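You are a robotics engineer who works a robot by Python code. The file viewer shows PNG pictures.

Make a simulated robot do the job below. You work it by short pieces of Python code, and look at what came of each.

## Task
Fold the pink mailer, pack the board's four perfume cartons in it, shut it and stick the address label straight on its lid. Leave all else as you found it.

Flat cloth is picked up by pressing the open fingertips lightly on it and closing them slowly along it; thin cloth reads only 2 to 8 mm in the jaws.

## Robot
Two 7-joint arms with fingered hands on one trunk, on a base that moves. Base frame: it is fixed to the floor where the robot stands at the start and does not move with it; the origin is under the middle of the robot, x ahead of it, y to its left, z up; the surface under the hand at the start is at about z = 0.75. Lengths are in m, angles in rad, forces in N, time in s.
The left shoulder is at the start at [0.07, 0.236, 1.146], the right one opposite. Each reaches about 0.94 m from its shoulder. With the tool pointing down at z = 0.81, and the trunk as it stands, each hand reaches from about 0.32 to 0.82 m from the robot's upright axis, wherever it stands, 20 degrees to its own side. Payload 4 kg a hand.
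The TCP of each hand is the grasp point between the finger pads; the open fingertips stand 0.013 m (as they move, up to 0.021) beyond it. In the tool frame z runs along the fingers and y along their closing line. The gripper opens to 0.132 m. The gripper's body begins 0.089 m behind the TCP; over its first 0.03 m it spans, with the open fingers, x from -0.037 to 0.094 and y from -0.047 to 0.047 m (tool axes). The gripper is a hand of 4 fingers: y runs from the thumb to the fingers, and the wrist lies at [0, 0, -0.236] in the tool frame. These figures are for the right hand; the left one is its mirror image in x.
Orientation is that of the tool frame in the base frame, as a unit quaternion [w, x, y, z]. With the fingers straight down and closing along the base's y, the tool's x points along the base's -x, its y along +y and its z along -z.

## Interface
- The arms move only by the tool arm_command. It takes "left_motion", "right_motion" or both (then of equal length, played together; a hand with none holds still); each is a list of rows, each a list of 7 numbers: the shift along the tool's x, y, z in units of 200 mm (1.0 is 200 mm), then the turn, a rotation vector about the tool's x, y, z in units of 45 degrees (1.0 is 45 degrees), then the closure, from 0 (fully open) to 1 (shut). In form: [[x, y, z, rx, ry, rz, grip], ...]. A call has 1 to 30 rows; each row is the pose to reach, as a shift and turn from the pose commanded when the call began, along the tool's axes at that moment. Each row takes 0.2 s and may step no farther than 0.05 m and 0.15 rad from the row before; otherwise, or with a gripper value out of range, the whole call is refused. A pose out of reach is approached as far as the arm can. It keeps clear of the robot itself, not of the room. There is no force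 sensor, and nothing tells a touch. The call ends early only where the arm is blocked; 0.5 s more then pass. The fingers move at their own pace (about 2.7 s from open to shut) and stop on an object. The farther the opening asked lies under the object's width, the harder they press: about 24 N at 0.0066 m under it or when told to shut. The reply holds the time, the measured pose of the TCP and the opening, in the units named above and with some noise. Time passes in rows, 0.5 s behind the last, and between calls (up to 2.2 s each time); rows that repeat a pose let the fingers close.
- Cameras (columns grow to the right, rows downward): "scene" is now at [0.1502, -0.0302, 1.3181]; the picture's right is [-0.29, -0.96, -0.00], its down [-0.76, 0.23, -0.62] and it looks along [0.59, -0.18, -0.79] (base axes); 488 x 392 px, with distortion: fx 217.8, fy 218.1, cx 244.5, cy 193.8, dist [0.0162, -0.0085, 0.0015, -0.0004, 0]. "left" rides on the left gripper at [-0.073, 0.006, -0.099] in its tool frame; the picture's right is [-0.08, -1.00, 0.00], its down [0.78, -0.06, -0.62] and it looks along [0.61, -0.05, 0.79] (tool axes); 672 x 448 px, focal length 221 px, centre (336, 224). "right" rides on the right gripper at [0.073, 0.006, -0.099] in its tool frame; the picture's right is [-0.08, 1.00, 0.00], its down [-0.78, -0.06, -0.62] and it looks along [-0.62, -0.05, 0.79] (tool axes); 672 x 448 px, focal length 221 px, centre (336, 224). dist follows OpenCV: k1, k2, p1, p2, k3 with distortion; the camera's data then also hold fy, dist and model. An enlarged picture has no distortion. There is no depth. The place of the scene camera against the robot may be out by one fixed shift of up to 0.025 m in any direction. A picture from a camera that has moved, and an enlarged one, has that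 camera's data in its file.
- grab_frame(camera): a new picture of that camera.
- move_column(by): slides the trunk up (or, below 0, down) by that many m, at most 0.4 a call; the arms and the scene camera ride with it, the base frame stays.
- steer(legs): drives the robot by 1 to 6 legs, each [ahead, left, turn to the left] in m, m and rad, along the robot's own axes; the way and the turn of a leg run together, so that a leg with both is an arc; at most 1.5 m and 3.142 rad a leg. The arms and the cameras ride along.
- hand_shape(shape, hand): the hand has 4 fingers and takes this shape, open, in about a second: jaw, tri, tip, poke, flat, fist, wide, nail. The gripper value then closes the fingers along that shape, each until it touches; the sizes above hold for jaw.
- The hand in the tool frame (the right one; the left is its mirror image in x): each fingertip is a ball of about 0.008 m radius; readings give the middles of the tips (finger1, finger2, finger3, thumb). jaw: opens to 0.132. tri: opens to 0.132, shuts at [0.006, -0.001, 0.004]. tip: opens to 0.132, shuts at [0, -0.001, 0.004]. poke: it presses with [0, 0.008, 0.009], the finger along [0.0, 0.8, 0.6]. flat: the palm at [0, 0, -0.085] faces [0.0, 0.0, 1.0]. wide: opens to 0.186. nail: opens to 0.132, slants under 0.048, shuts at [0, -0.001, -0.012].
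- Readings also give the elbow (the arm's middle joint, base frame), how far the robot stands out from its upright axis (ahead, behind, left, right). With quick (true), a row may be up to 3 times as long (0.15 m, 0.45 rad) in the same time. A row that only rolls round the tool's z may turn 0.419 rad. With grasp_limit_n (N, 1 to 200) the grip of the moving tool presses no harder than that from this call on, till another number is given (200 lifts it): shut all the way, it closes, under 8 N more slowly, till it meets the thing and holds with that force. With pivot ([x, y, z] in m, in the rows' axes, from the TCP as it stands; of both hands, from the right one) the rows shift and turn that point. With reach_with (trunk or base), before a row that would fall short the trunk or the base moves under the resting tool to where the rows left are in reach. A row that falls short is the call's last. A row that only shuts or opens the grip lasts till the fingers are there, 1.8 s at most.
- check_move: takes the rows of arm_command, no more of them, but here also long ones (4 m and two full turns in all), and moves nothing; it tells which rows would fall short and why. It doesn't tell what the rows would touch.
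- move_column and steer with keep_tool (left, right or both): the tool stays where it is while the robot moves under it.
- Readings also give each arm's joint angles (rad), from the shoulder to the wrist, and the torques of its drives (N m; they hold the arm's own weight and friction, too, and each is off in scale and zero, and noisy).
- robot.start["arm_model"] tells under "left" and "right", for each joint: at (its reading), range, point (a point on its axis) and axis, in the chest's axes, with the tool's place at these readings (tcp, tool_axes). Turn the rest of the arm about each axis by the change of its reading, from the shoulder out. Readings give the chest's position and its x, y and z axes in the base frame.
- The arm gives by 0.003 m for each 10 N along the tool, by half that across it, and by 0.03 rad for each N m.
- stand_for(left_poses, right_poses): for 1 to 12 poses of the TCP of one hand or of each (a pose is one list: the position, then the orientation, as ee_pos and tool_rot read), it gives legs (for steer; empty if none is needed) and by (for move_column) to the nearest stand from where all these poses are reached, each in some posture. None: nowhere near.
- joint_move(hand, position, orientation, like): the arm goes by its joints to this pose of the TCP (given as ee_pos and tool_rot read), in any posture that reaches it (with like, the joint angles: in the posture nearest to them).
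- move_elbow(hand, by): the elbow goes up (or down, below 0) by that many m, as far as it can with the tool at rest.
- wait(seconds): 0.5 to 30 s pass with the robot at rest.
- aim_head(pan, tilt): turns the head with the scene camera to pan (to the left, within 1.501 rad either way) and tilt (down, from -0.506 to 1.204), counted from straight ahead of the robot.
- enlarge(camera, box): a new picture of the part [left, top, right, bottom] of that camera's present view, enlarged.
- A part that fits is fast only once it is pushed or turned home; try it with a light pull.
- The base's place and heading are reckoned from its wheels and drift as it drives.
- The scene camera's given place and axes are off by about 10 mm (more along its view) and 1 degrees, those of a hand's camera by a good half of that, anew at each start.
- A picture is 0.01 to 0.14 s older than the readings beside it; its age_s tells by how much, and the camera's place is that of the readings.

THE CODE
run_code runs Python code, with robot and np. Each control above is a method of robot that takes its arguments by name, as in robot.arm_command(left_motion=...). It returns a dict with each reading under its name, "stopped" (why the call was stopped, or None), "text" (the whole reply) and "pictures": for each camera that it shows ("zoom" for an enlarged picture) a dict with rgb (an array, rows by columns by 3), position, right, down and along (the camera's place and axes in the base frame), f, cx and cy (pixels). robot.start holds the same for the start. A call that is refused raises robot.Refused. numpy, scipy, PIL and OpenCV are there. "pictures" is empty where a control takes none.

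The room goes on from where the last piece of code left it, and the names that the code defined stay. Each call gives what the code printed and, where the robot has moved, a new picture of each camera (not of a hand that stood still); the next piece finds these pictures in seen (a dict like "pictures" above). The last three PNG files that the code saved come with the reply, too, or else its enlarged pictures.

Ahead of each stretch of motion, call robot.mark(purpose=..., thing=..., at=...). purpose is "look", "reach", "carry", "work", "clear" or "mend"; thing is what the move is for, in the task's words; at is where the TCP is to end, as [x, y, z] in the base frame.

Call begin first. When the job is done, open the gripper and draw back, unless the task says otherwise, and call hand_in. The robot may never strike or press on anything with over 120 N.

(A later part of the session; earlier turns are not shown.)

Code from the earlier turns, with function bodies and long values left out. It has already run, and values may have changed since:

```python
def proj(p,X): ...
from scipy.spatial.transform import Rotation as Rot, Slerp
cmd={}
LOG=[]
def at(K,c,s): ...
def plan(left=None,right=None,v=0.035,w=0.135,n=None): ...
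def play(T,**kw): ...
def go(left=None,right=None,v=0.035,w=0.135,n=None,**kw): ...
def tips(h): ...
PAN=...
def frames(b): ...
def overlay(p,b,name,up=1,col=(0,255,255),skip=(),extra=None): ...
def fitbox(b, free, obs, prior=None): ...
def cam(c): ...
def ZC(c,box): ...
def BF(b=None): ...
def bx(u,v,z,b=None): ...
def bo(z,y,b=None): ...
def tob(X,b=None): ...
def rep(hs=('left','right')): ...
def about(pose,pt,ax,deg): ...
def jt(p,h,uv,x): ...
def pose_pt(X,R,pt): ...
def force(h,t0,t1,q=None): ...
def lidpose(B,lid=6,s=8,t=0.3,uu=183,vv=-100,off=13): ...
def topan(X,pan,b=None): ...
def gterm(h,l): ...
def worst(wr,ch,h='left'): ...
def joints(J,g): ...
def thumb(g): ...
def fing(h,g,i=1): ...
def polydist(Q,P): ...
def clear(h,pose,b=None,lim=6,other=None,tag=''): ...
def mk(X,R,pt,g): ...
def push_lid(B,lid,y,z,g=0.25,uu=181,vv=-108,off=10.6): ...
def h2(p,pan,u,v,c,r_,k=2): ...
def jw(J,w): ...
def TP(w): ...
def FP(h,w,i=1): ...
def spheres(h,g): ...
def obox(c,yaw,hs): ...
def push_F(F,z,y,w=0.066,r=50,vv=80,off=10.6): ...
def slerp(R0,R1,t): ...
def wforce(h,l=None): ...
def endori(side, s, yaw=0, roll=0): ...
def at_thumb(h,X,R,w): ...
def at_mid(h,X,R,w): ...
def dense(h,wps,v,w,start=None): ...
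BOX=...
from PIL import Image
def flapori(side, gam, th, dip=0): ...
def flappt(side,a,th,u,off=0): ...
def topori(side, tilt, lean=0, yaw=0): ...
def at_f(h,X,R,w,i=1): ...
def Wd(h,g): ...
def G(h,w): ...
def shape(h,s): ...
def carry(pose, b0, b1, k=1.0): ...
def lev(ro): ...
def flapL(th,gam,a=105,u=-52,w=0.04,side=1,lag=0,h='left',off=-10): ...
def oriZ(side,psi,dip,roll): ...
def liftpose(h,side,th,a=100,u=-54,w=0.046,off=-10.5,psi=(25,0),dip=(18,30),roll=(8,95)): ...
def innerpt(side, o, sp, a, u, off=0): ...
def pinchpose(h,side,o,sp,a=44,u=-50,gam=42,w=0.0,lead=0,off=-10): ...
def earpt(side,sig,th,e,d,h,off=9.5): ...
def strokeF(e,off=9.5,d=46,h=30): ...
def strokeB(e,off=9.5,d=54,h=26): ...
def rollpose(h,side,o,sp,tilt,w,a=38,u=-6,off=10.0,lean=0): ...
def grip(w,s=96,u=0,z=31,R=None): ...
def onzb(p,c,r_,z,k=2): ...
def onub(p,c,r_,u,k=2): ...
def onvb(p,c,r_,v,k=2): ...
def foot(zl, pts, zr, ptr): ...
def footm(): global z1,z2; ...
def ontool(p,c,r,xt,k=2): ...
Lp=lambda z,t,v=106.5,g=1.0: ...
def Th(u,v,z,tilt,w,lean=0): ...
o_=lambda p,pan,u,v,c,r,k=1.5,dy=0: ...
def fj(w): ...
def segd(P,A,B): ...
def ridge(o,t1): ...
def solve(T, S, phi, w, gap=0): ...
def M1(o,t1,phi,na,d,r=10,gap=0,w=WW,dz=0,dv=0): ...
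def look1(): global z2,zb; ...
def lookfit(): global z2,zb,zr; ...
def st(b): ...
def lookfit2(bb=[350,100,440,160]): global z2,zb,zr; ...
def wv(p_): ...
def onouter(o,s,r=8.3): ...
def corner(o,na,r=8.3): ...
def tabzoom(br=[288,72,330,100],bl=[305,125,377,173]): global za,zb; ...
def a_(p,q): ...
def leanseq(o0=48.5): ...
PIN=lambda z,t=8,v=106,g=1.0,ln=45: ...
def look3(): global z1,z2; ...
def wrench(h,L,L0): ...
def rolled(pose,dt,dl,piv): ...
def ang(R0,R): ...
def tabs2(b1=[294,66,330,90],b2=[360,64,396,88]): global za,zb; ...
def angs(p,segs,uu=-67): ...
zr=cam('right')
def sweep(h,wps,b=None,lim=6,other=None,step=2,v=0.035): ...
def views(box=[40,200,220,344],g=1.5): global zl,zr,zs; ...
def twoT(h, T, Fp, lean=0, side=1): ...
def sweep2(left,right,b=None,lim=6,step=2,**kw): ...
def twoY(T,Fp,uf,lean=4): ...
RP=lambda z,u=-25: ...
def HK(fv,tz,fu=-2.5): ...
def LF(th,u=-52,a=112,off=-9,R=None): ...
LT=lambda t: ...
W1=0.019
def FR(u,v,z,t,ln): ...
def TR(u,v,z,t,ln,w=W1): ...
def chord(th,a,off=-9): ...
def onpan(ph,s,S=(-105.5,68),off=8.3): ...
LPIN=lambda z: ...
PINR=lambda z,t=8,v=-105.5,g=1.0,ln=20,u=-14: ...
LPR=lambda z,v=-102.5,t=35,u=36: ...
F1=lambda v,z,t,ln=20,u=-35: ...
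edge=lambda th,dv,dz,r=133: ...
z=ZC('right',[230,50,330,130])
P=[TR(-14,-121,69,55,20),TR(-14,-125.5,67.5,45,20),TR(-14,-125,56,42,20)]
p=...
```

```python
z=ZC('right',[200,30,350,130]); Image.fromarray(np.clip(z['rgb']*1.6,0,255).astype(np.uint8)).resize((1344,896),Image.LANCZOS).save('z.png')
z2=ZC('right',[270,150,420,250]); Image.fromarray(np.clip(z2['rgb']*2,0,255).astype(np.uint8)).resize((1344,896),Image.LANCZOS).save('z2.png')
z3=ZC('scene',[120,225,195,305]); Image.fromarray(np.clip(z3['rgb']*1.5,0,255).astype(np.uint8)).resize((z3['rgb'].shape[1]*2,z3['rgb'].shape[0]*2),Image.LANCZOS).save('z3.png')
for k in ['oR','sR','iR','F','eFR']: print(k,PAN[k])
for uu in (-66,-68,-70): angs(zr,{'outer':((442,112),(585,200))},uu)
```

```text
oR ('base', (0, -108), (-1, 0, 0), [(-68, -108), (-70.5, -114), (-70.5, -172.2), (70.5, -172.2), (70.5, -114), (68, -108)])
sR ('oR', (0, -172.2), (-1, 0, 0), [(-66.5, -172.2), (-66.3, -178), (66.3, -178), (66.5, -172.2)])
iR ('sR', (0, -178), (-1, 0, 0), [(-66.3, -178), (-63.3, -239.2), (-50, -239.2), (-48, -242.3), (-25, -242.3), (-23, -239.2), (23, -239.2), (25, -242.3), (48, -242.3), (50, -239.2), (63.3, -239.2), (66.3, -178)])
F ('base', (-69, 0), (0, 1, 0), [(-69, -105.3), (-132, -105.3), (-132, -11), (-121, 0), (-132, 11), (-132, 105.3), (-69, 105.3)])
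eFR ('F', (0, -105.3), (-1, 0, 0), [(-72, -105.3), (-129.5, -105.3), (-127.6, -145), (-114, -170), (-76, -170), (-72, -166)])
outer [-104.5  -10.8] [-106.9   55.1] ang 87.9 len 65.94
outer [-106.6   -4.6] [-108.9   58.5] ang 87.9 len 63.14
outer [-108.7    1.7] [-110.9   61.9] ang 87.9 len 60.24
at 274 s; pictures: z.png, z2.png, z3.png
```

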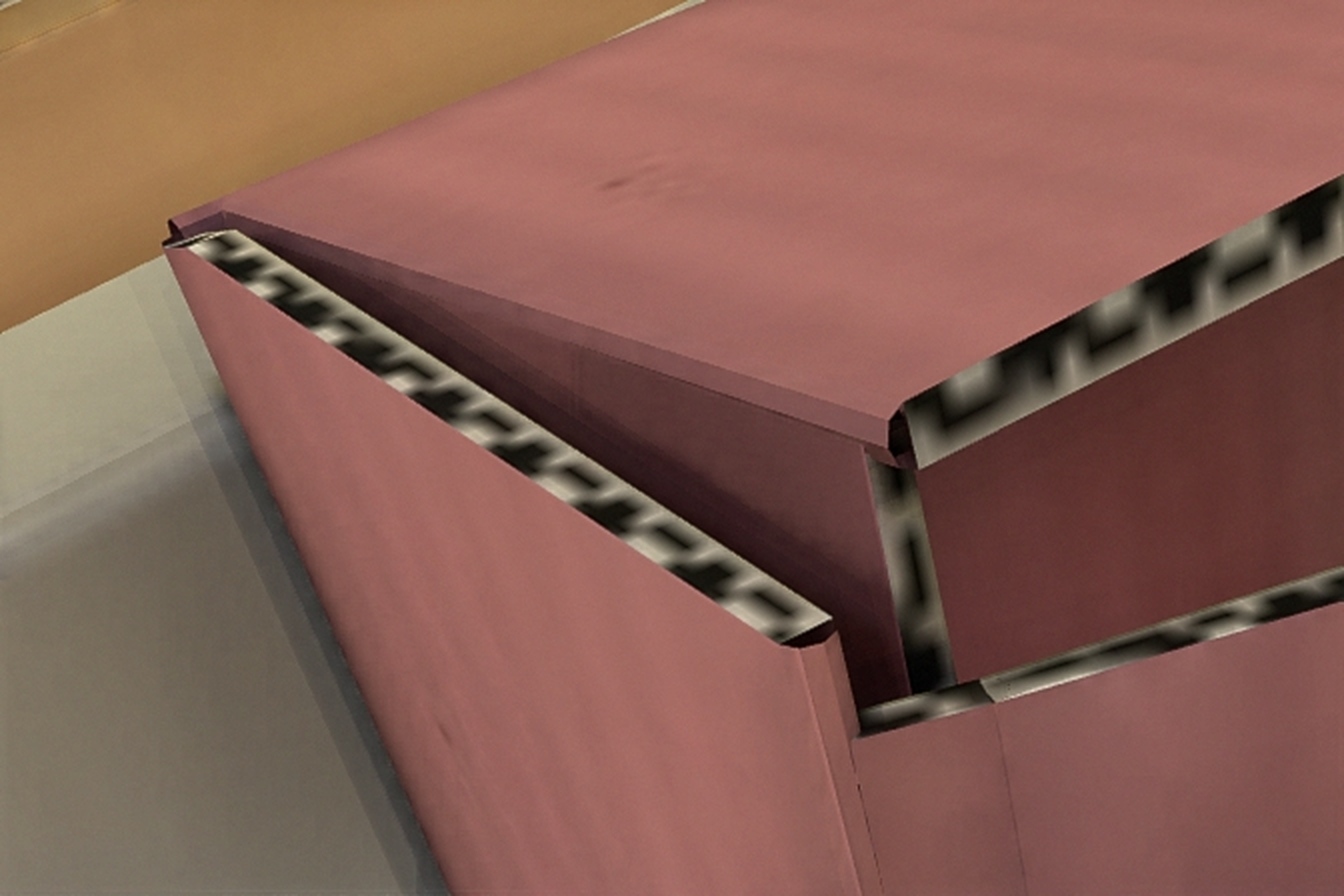

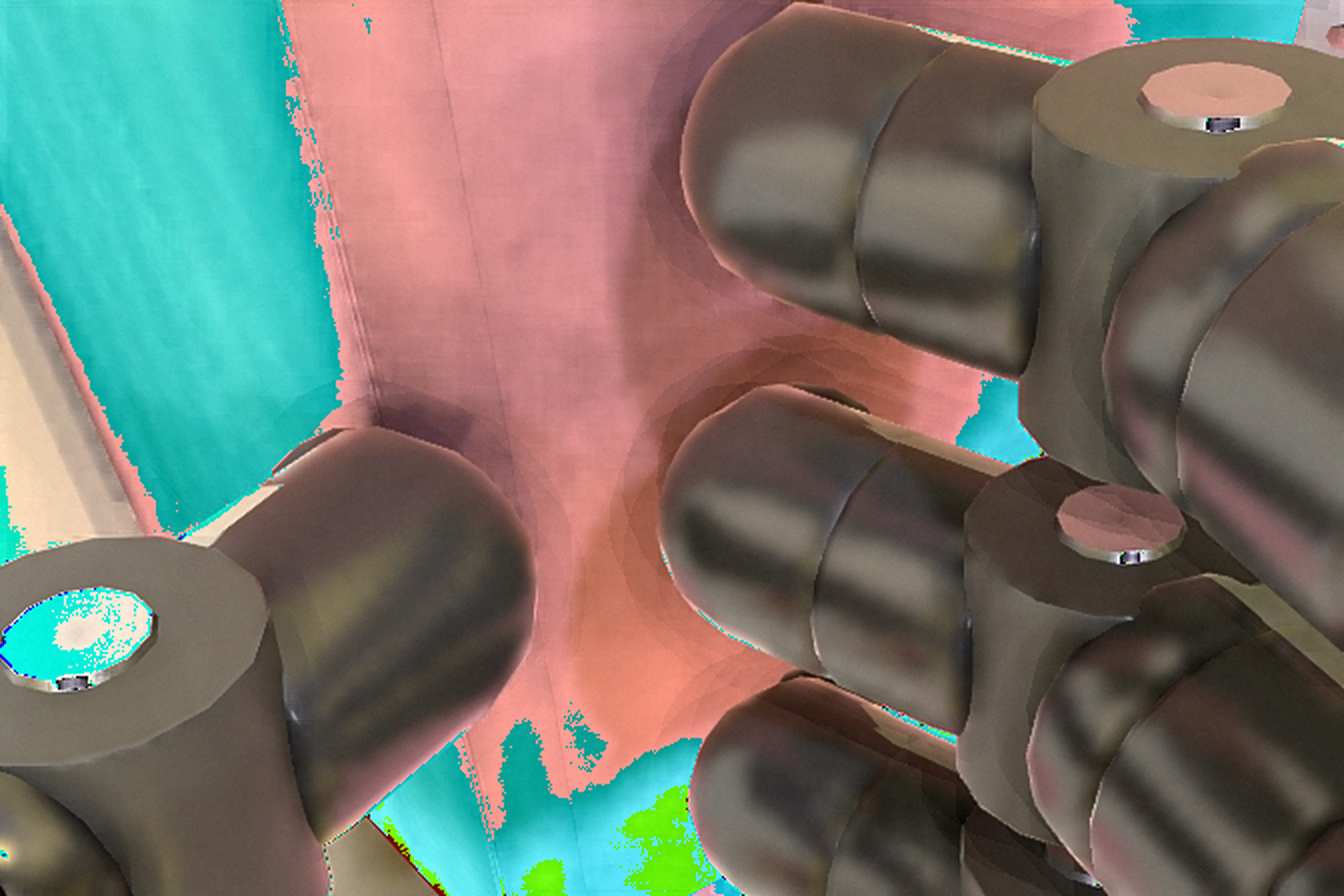

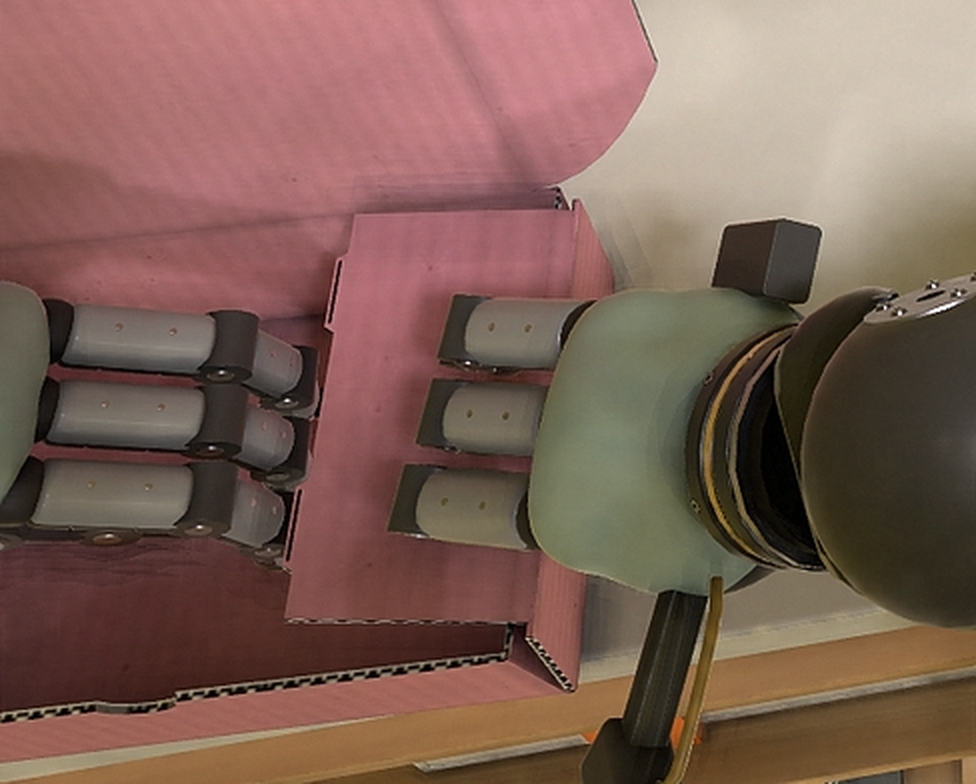

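```python
print('front top corner',onzb(z,905,437,62.7), onub(z,905,437,-75))
for uu in (-69,-70.5,-72): print('wall top',onub(z,808,630,uu),'bottom',onub(z,212,236,uu))
print('spine start',onub(z,858,722,-66.5),'2nd crease',onub(z,990,692,-66.3))
print('inner end',onub(zr,870,140,-63.3))
print('scene: wall top front',onzb(z3,531,640,64),'back',onzb(z3,575,203,64),'F corner',onzb(z3,507,657,63),'B corner',onzb(z3,558,190,62))
```

```text
front top corner [ -75.5 -106.    62.7] [ -75.  -105.4   61.7]
wall top [ -69.  -110.5   59.5] bottom [-6.90e+01 -1.07e+02 -1.00e-01]
wall top [ -70.5 -112.    62.1] bottom [ -70.5 -108.6    4.6]
wall top [ -72.  -113.4   64.7] bottom [ -72.  -110.1    9.2]
spine start [ -66.5 -111.1   62.7] 2nd crease [ -66.3 -106.    65.1]
inner end [-63.3 -49.9  82.6]
scene: wall top front [ -70.5 -111.2   64. ] back [  69.8 -111.7   64. ] F corner [ -74.2 -104.4   63. ] B corner [  76.3 -105.    62. ]
at 274 s; pictures: none, as the robot has not moved
```

```python
from PIL import ImageDraw
z2=ZC('right',[265,165,385,245]); im=Image.fromarray(np.clip(z2['rgb']*1.7,0,255).astype(np.uint8)).resize((1344,896),Image.LANCZOS); d=ImageDraw.Draw(im)
for X in tips('right'):
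    c=proj(z2,X)[0]*2; dist=np.linalg.norm(X-np.array(z2['position'])); r=0.008*z2['f']/dist*2
    d.ellipse([c[0]-r,c[1]-r,c[0]+r,c[1]+r],outline='yellow'); d.ellipse([c[0]-2,c[1]-2,c[0]+2,c[1]+2],fill='yellow')
for uu in range(-50,30,10):
    c=proj(z2,bx(uu,-113,63.5))[0]*2; d.ellipse([c[0]-3,c[1]-3,c[0]+3,c[1]+3],fill='cyan'); d.text((c[0]+5,c[1]),str(uu),fill='cyan')
im.save('z2.png')
print(robot.start.keys()); 
print(wrench('right',LOG[-1],LOG[-8]))
for i in range(-10,0): print(i,round(LOG[i]['time'],1),LOG[i]['right_joint torques'],np.round(np.array(LOG[i]['right_fingertips'][3])*1000,1))
```

```text
dict_keys(['stopped', 'text', 'time', 'left_ee_pos', 'left_tool_rot', 'left_grip_width', 'left_shape', 'left_fingertips', 'left_joint angles', 'left_joint torques', 'left_elbow', 'right_ee_pos', 'right_tool_rot', 'right_grip_width', 'right_shape', 'right_fingertips', 'right_joint angles', 'right_joint torques', 'right_elbow', 'trunk travel left (down, up)', 'robot x, y, heading', 'stands out', 'chest position', 'chest axes', 'head pan, tilt', 'pictures', 'arm_model'])
(array([-19.8,   0.2,  -3.2]), array([ 2.74, -4.72, -2.95]), array([-9.1,  3.2,  2.7]), array([ 5.01, -0.03,  0.45, -0.6 , -1.3 ,  0.27,  0.02]))
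-10 252.7 [0.1, -1.41, -0.36, 3.5, -0.51, -1.09, 0.08] [ -0.1 -31.8   3.9]
-9 255.0 [-2.74, -0.4, -1.42, 2.12, -0.73, -1.99, 0.13] [ -0.1 -31.8   3.9]
-8 258.3 [1.34, -4.6, -0.98, 8.35, -0.23, 1.05, -0.04] [ -0.1 -31.8   3.9]
-7 260.6 [2.13, -7.34, -1.39, 8.37, -0.49, 0.91, 0.05] [ -0.3 -31.5   3.4]
-6 264.3 [7.21, 5.02, 4.28, 6.69, 1.03, 0.78, -0.01] [  0.3 -19.5   3.1]
-5 266.6 [11.18, -0.1, 5.37, 6.83, 0.96, 0.65, 0.0] [  0.3 -19.5   3.1]
-4 268.3 [9.07, -1.41, 2.9, 2.66, -0.1, -0.3, -0.05] [ -0.1 -14.2   1.1]
-3 270.4 [6.77, 0.64, 0.76, 2.0, -1.19, -1.01, -0.02] [ -0.1 -14.2   1.1]
-2 271.7 [6.11, 4.98, 0.77, 0.33, -1.16, -1.92, -0.08] [  0.4 -16.9   3. ]
-1 273.6 [9.56, 0.63, 2.93, 3.26, -0.22, -0.57, -0.02] [ -0.1 -10.1  -0.4]
at 274 s; pictures: z2.png
```

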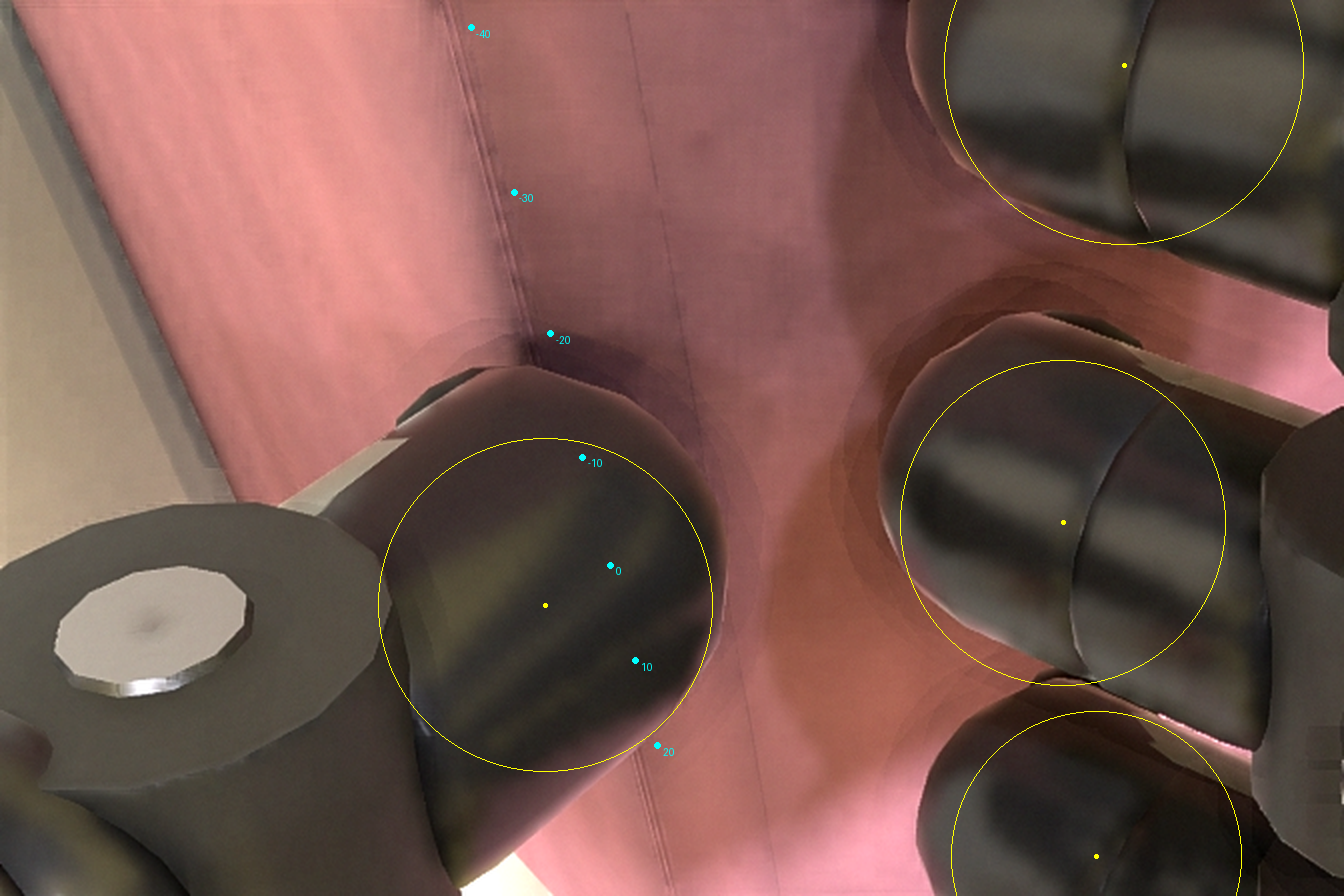

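```python
W2=0.035
A_=TR(-14,-114.5,80,18,20); B_=TR(-14,-131,79,13,20,W2)
for p,w in((A_,W1),(B_,W2)): print(np.round(tob(p[0]+p[1]@FP('right',w,0)),1))
b=dict(BOX,oR=88,sR=75,iR=0,eFR=85,eBR=85)
for p in (A_,B_): clear('right',p,b,8,cmd['left'])
robot.mark(purpose='mend',thing='right side wall of the mailer',at=list(map(float,B_[0])))
T=plan(right=[TR(-14,-118,70,36,20),A_],v=0.008,w=0.1)['right']
n=len(T); 
T+= [(A_[0],A_[1],B_[2])]+[(p[0],p[1],B_[2]) for p in [at(*dense('right',[B_],0.01,0.1),0)]][:0]
K=[(A_[0]+(B_[0]-A_[0])*s,Rot.from_rotvec(Rot.from_matrix(B_[1]@A_[1].T).as_rotvec()*s).as_matrix()@A_[1],B_[2]) for s in (0.3,0.7,1,1)]
play({'right':T+K})
rep(); views()
```

```text
[-35.3 -76.6  83.1]
[-35.3 -77.4  82.3]
 [-15, -97, 90] thT-oR:7 thT-sR:7 f1T-iR:0
 [-15, -105, 89] f1T-iR:-0 f2T-iR:8
left t=276.8 tcp(box) [ 3.   3.5 25.3] err [ 0.  -0.4  3.8] rot [ 0.04  0.36 -0.2 ] w 0.0301 elb [0.225 0.321 1.156] q [ 0.71  0.9  -1.13  1.44 -1.06  0.06  0.17]
   tool [[-22.0, 23.1, 4.9], [0.0, 23.0, 5.0], [22.6, 23.8, 4.8], [-0.5, -23.8, 3.3]]
   box [[-18.8, -19.6, 31.4], [3.2, -18.9, 32.5], [25.7, -18.9, 34.3], [2.8, 22.4, 10.5]] tq [13.51, 9.49, 6.21, 1.81, 0.3, -0.78, 0.16]
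right t=276.8 tcp(box) [ -15.2 -105.4   91.1] err [ 0.1 -0.3  2.3] rot [0.03 0.15 0.29] w 0.0358 elb [ 0.226 -0.365  1.022] q [ 0.45 -0.04 -0.94  1.58 -1.21 -1.44  0.81]
   tool [[23.5, 26.5, 5.2], [-0.9, 24.6, 4.4], [-23.2, 25.1, 4.6], [-0.1, -27.0, 3.1]]
   box [[-35.7, -76.8, 84.5], [-13.0, -80.5, 92.9], [8.1, -81.6, 100.2], [-14.0, -131.0, 82.2]] tq [10.94, -6.67, 2.55, 5.74, 0.12, -0.32, -0.07]
at 277 s; pictures: scene, right, s.png, r.png, l.png
```

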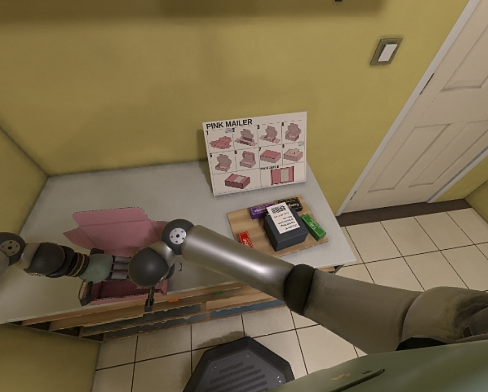

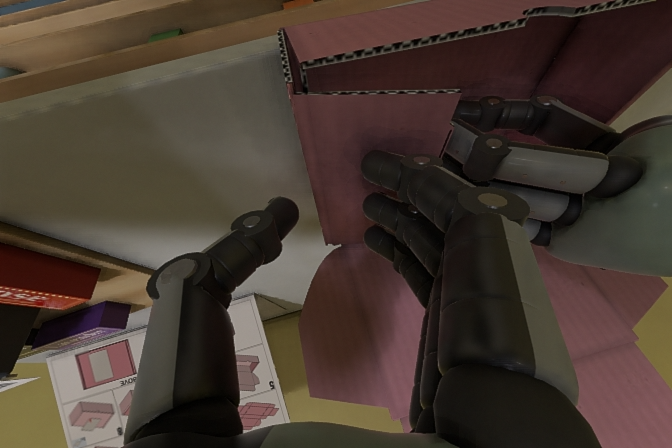

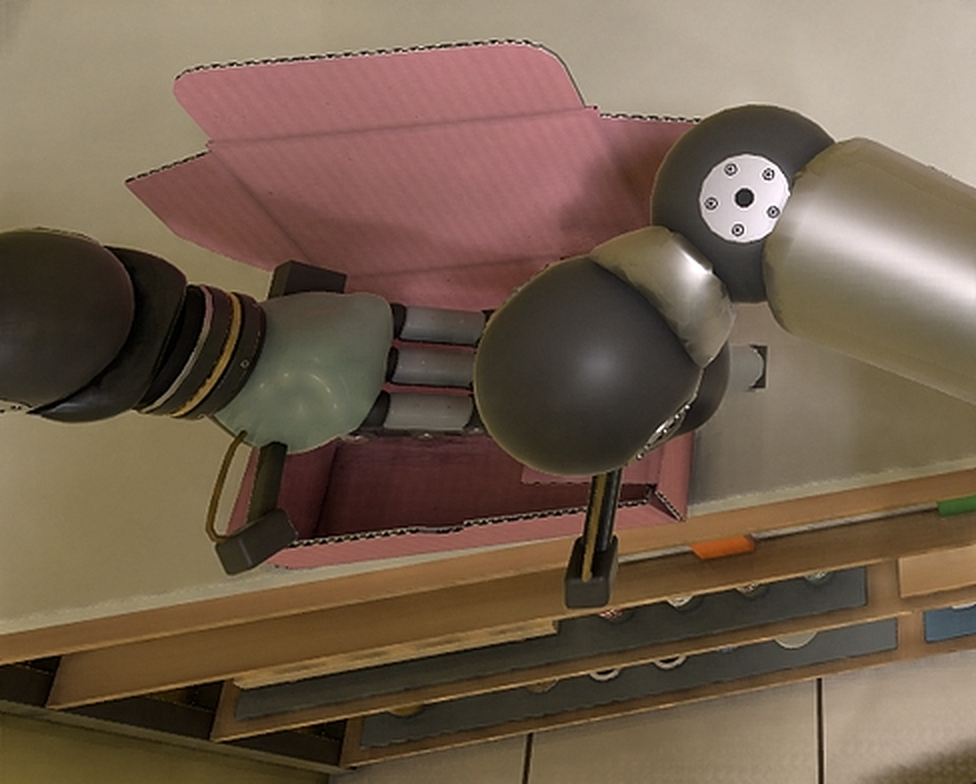

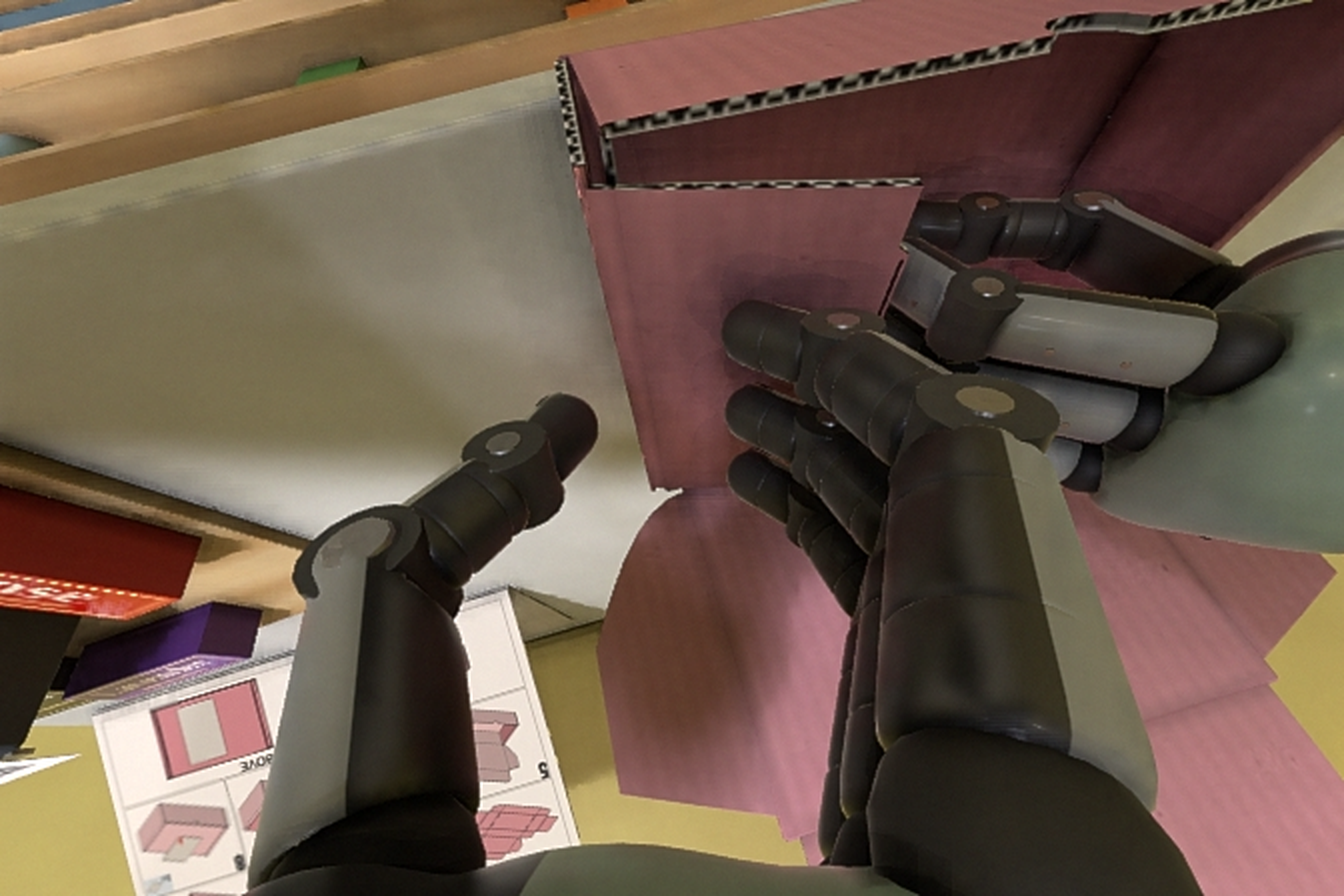

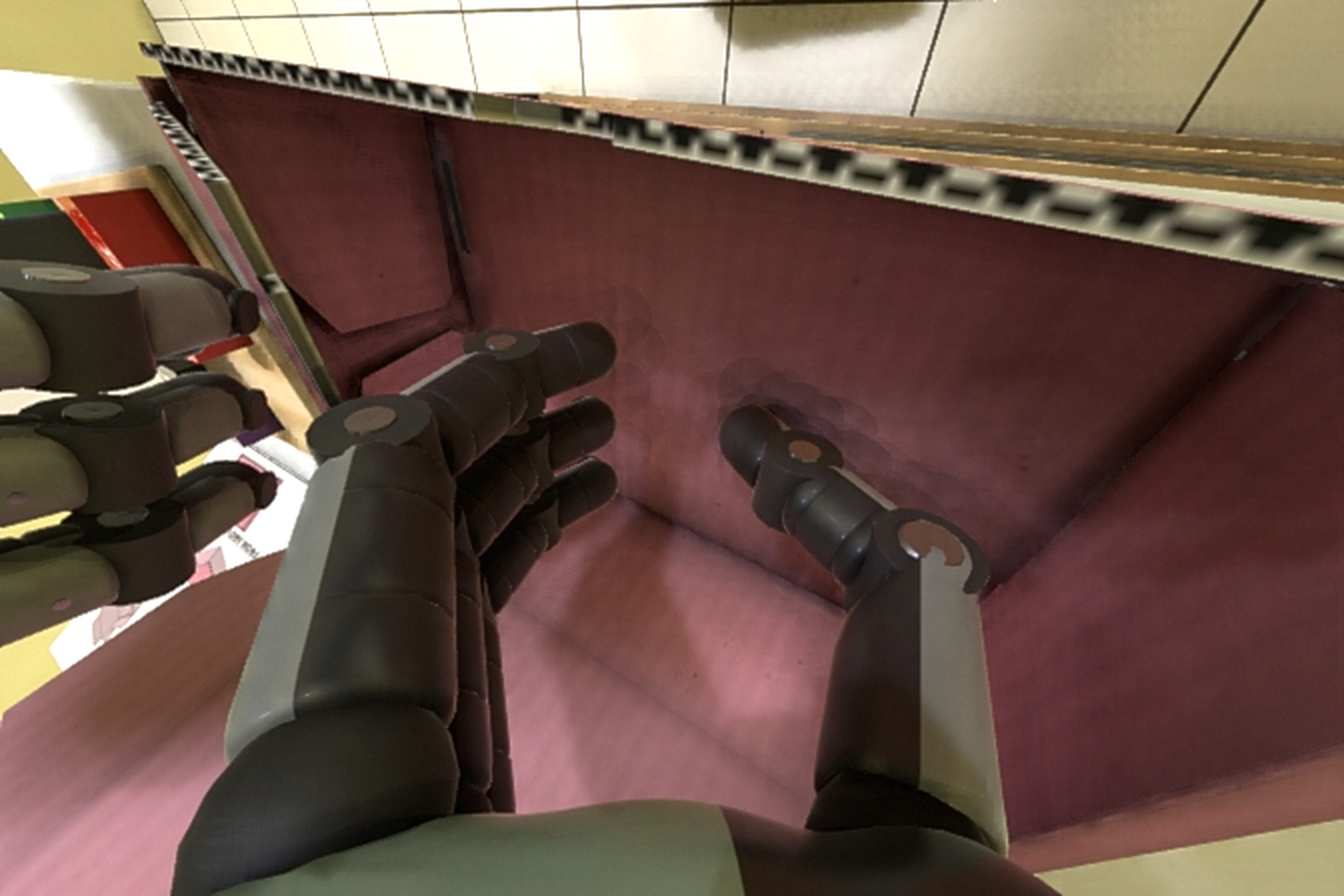

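```python
for a in (75,90,110,130): clear('left',cmd['left'],dict(BOX,oR=90,sR=min(a,90),iR=max(a-90,0),eFR=88,eBR=88),8)
C_=TR(-14,-118,55,37,20); Cw=(C_[0],C_[1],cmd['right'][2])
b=dict(BOX,oR=88,sR=88,iR=0,eFR=85,eBR=85)
clear('right',Cw,b,8,cmd['left'])
robot.mark(purpose='work',thing='right side wall of the mailer',at=list(map(float,C_[0])))
T=plan(right=[Cw],v=0.01,w=0.1)['right']
T+=[C_]*4
play({'right':T})
rep(); views()
```

```text
[3, 4, 21] thT-base:-3 thT-table:-1
 [3, 4, 21] thT-base:-3 f1m-iR:7 f3m-iR:7 thT-table:-1
 [3, 4, 21] thT-base:-3 thT-table:-1
 [3, 4, 21] thT-base:-3 thT-table:-1
 [-15, -105, 70] thT-eFR:4 thT-oR:5 f1T-iR:1 f2T-iR:7
left t=280.4 tcp(box) [ 3.   3.5 25.2] err [ 0.  -0.4  3.7] rot [ 0.04  0.36 -0.2 ] w 0.0304 elb [0.221 0.322 1.155] q [ 0.71  0.91 -1.13  1.44 -1.06  0.06  0.16]
   tool [[-22.0, 23.1, 4.9], [0.0, 23.0, 5.0], [22.6, 23.8, 4.8], [-0.5, -23.8, 3.3]]
   box [[-18.8, -19.6, 31.3], [3.2, -18.9, 32.4], [25.7, -18.9, 34.2], [2.8, 22.4, 10.4]] tq [13.74, 9.97, 6.3, 2.41, 0.2, -0.71, 0.21]
right t=280.4 tcp(box) [ -14.8 -105.5   70.1] err [ 0.6 -0.9  0.4] rot [-0.25  0.45  0.01] w 0.0252 elb [ 0.251 -0.502  1.051] q [ 0.6   0.36 -1.39  1.78 -0.35 -0.87  0.61]
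   tool [[22.9, 25.3, 4.8], [-0.1, 18.7, 5.4], [-23.0, 18.6, 4.8], [-0.6, -18.8, 1.5]]
   box [[-34.6, -77.9, 75.5], [-12.8, -87.5, 77.2], [8.6, -92.6, 83.7], [-13.8, -119.9, 57.9]] tq [11.84, -1.55, 4.72, 5.92, 0.52, 0.08, -0.1]
at 280 s; pictures: scene, right, s.png, r.png, l.png
```

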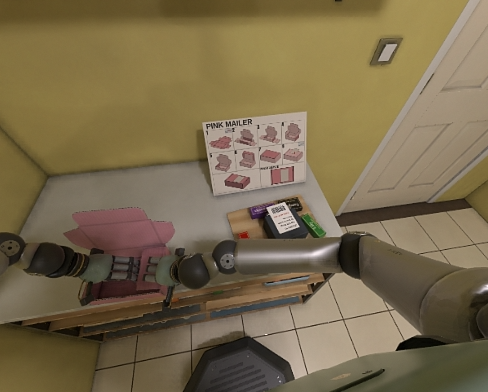

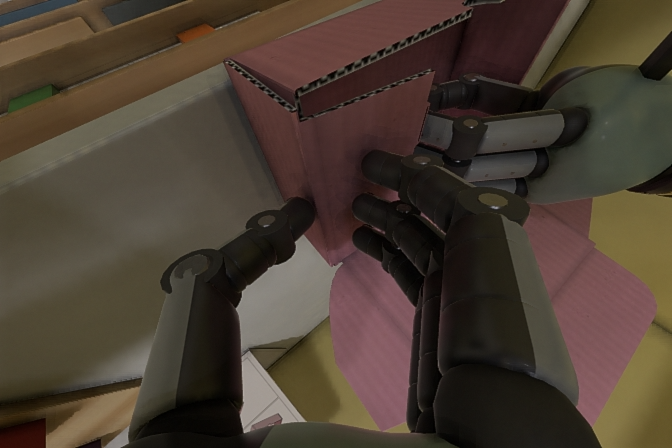

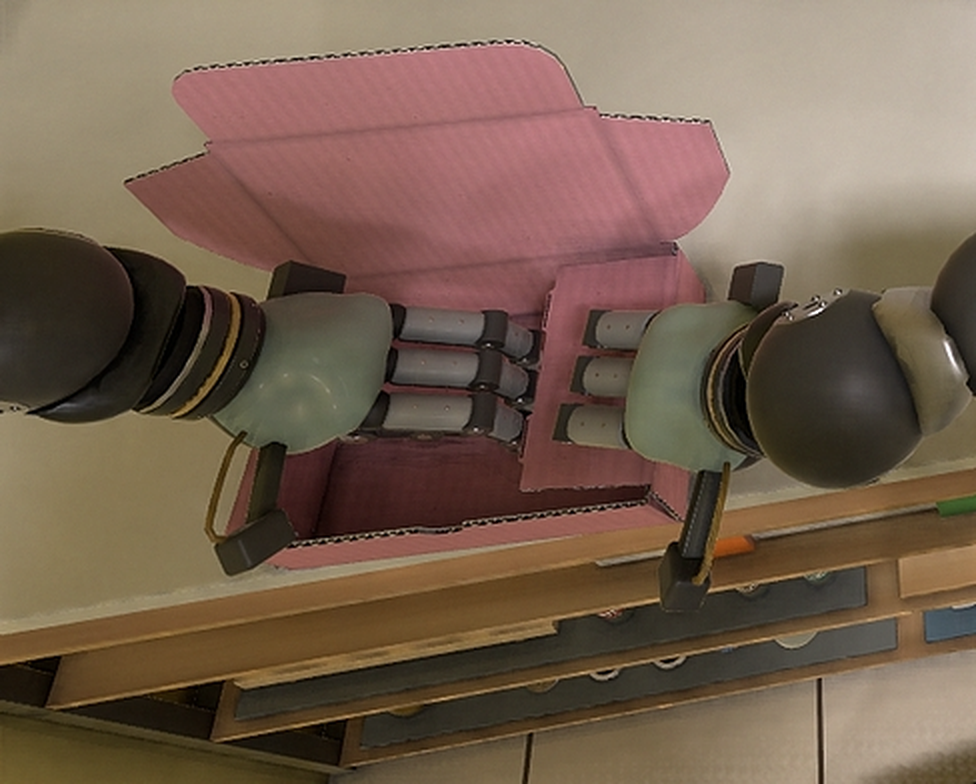

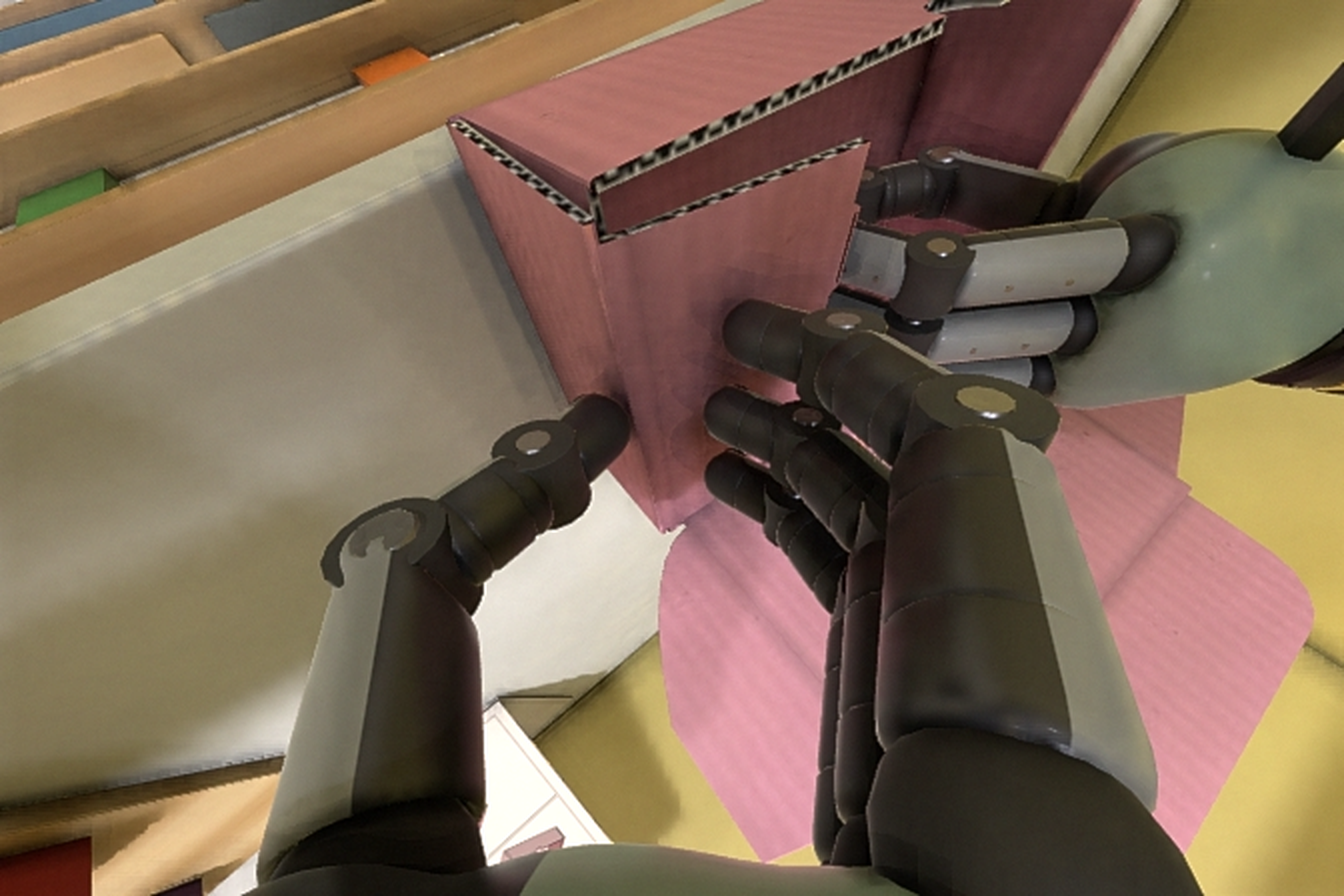

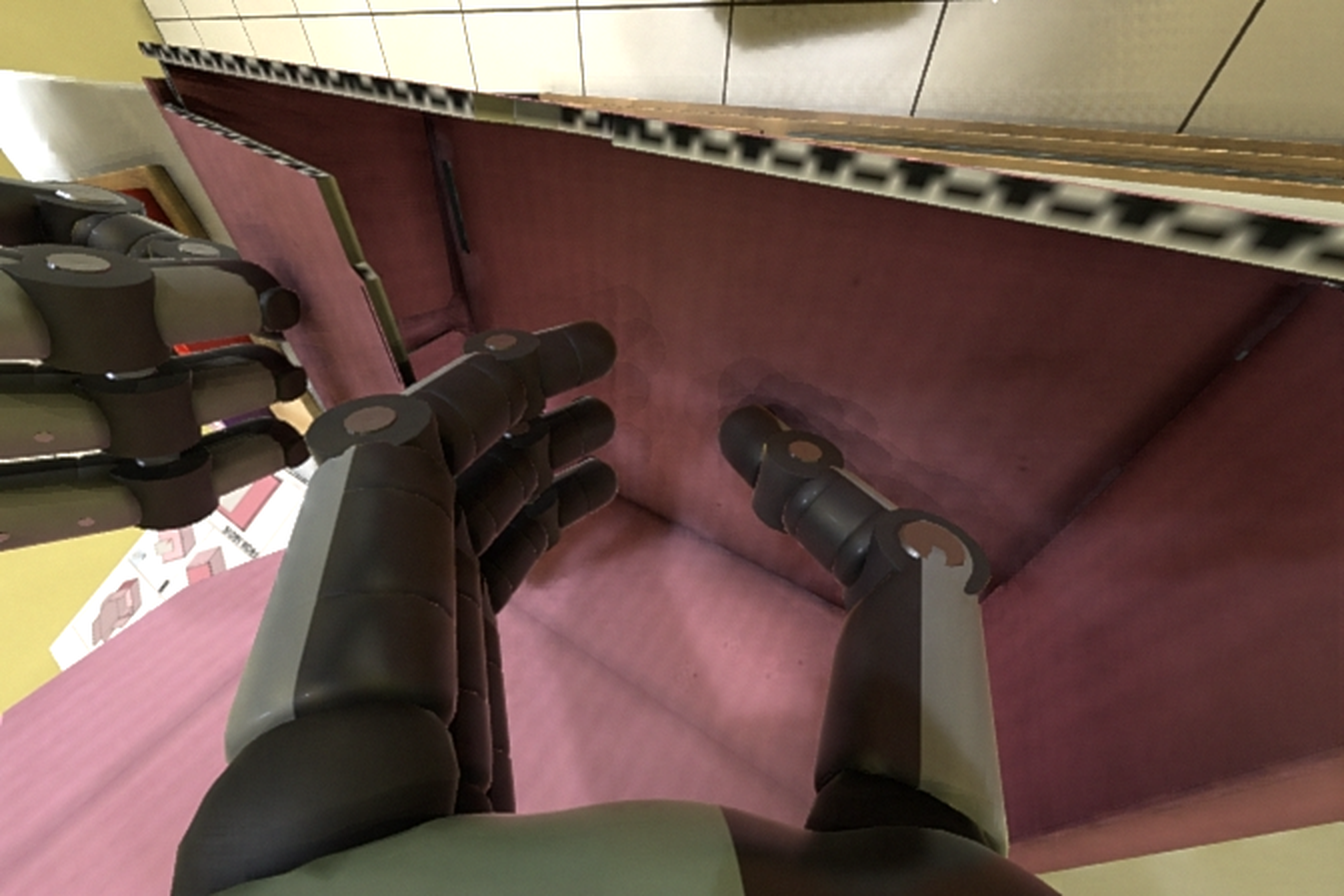

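```python
z=ZC('right',[210,45,360,145]); Image.fromarray(np.clip(z['rgb']*1.6,0,255).astype(np.uint8)).resize((1344,896),Image.LANCZOS).save('z.png')
z2=ZC('left',[55,15,205,115]); Image.fromarray(np.clip(z2['rgb']*1.8,0,255).astype(np.uint8)).resize((1344,896),Image.LANCZOS).save('z2.png')
```

```text
at 280 s; pictures: z.png, z2.png
```

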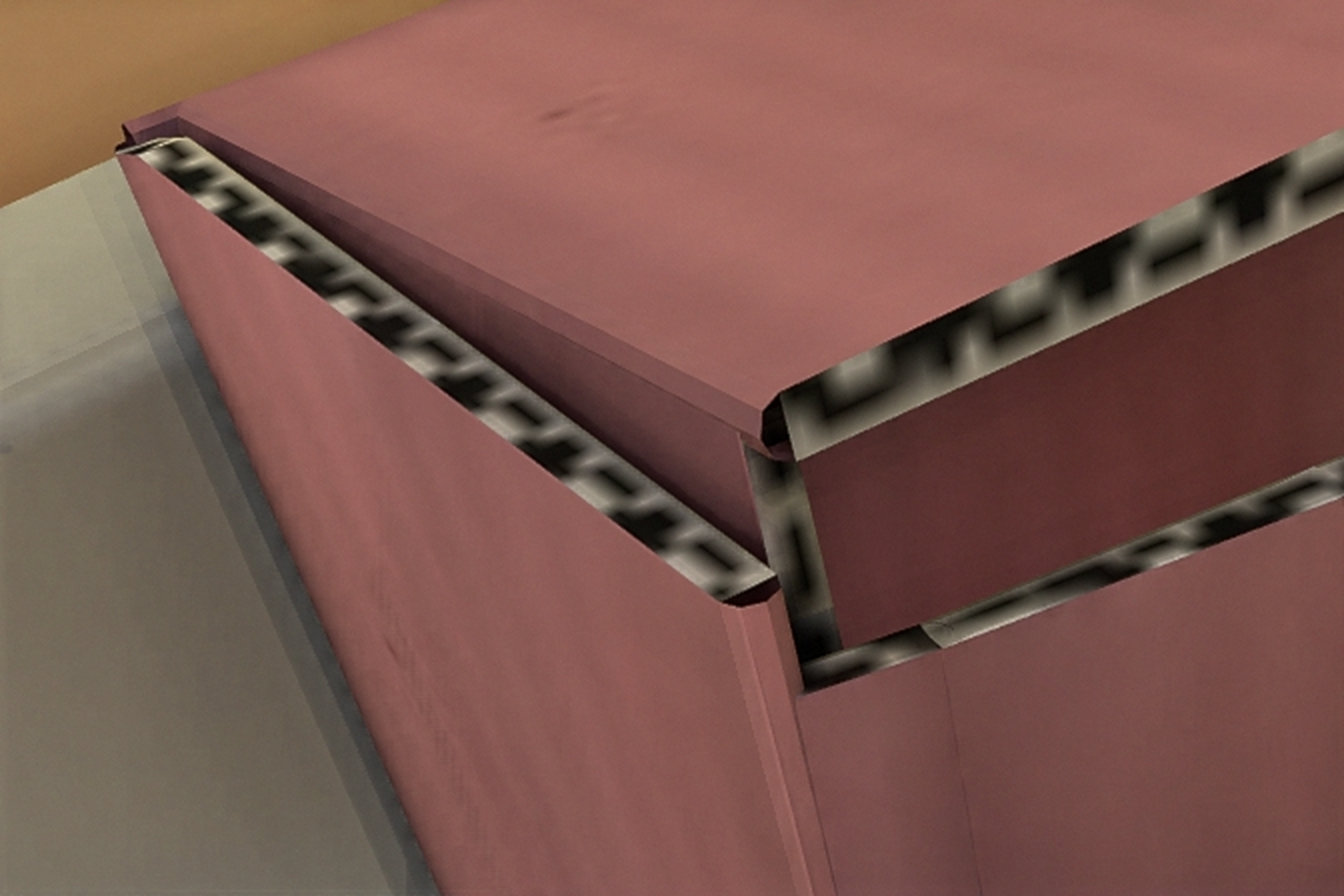

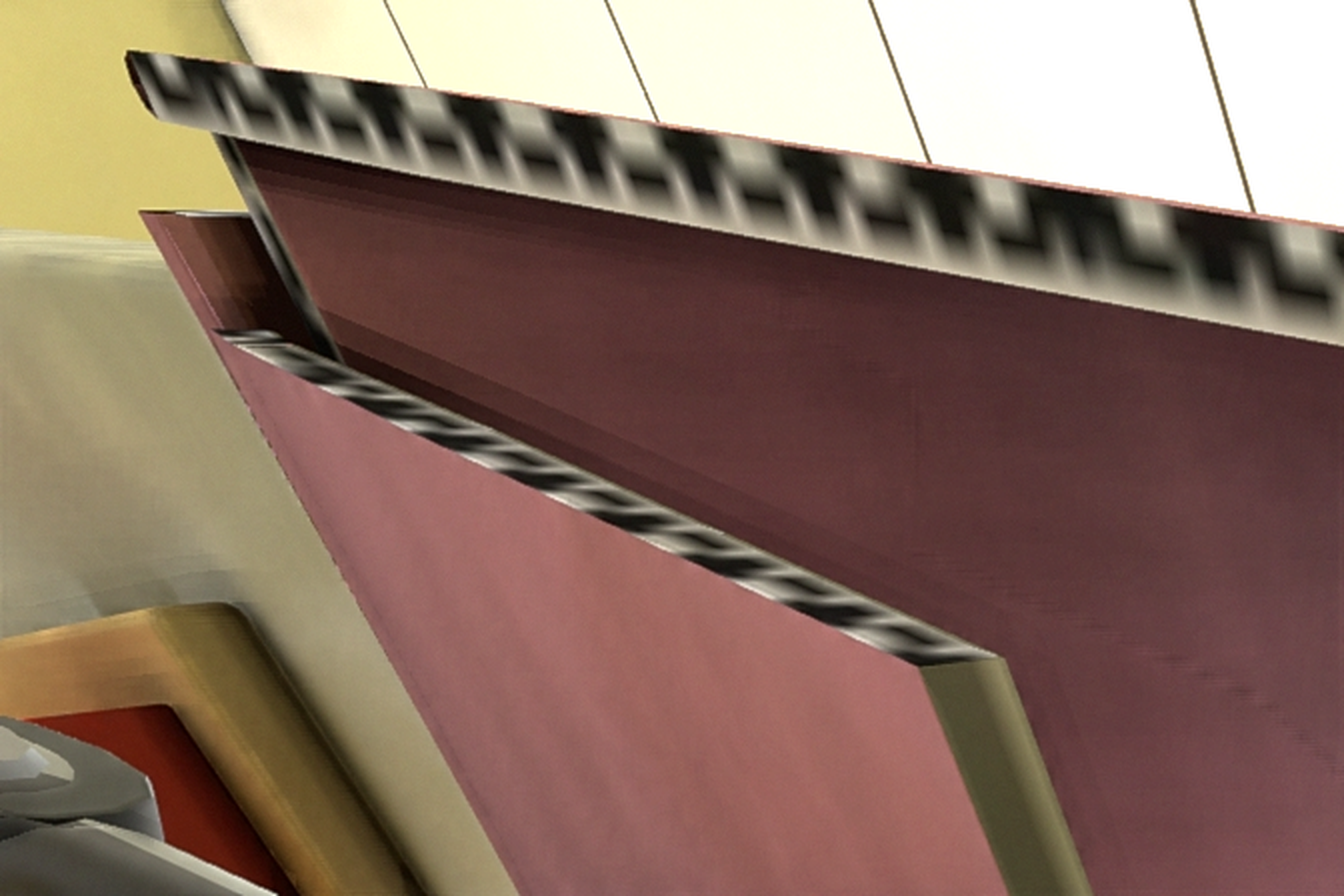

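```python
print('front top corner',onzb(z,783,425,62.7))
for uu in (-70.5,-71.5): print('wall top',onub(z,750,588,uu),'bottom',onub(z,160,145,uu))
print('spine start',onub(z,803,678,-67.5),'2nd crease',onub(z,932,637,-67.3), 'ear top',onzb(z,820,640,60.5))
print('inner end',onub(zr,866,142,-64.3))
for nm,p in (('a',TR(-15,-117.5,54,22,20)),('b',TR(-16,-117.5,42,10,20)),('c',TR(-18,-117.5,27,8,20)),('pin',PINR(27,u=-18))):
    print(nm,[np.round(tob(p[0]+p[1]@FP('right',W1,i)),1).tolist() for i in range(3)]); clear('right',p,dict(BOX,oR=90,sR=90,iR=88,eFR=88,eBR=88),8,cmd['left'])
```

```text
front top corner [ -76.2 -105.4   62.7]
wall top [ -70.5 -107.6   61.2] bottom [ -70.5 -107.8    3.9]
wall top [ -71.5 -108.3   62.9] bottom [ -71.5 -108.5    7. ]
spine start [ -67.5 -107.2   63.1] 2nd crease [ -67.3 -101.9   64.3] ear top [ -66.8 -104.8   60.5]
inner end [-64.3 -44.6  70.4]
a [[-36.3, -79.9, 59.7], [-14.7, -82.8, 67.0], [7.0, -85.8, 74.3]]
 [-16, -101, 65] thT-eFR:0 thT-oR:-0 thT-sR:4 thT-iR:6
b [[-37.3, -79.5, 39.8], [-15.7, -80.9, 47.5], [6.0, -82.3, 55.2]]
 [-17, -99, 49] thT-eFR:0 thT-oR:-0 thT-iR:6
c [[-39.3, -79.6, 23.4], [-17.7, -80.7, 31.2], [4.0, -81.8, 39.0]]
 [-19, -99, 33] thT-eFR:1 thT-oR:-0 thT-iR:7
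pin [[-38.9, -86.8, 19.8], [-17.3, -87.9, 27.6], [4.3, -89.0, 35.4]]
 [-19, -106, 30] f1T-eFR:1 f2T-eFR:1 f3T-eFR:6 thT-eFR:-2 f3T-eBR:1 f1T-oR:3 f2T-oR:2 f3T-oR:1 thT-oR:-3 f1T-iR:-4 f2T-iR:-5 f3T-iR:-6 thT-iR:5
at 280 s; pictures: none, as the robot has not moved
```

```python
P=[TR(-15,-117.5,54,22,20),TR(-16,-117,42,10,20)]
robot.mark(purpose='work',thing='right side wall of the mailer',at=list(map(float,P[-1][0])))
Lr0=LOG[-1]
go(right=P,v=0.007,w=0.09)
rep(); views()
```

```text
left t=282.3 tcp(box) [ 3.   3.5 25.2] err [ 0.  -0.4  3.7] rot [ 0.04  0.36 -0.2 ] w 0.0307 elb [0.224 0.321 1.157] q [ 0.71  0.91 -1.13  1.44 -1.06  0.06  0.17]
   tool [[-22.0, 23.1, 4.9], [0.0, 23.0, 5.0], [22.6, 23.8, 4.8], [-0.5, -23.8, 3.3]]
   box [[-18.8, -19.6, 31.3], [3.2, -18.9, 32.4], [25.7, -18.9, 34.2], [2.8, 22.4, 10.4]] tq [13.87, 9.58, 6.45, 2.44, 0.24, -0.62, 0.26]
right t=282.3 tcp(box) [-17.1 -98.8  51.5] err [ 0.2 -0.4  2.4] rot [0.12 0.09 0.25] w 0.0256 elb [ 0.247 -0.37   1.034] q [ 0.54 -0.02 -1.12  1.47 -1.03 -1.35  0.78]
   tool [[23.4, 23.1, 5.1], [0.3, 19.9, 4.7], [-23.0, 18.6, 4.8], [0.0, -19.4, 2.0]]
   box [[-37.5, -73.9, 43.0], [-15.9, -78.4, 50.5], [6.1, -81.0, 58.0], [-16.4, -117.6, 46.2]] tq [10.6, -6.99, 2.78, 5.61, 0.11, 0.31, -0.11]
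at 282 s; pictures: scene, right, s.png, r.png, l.png
```

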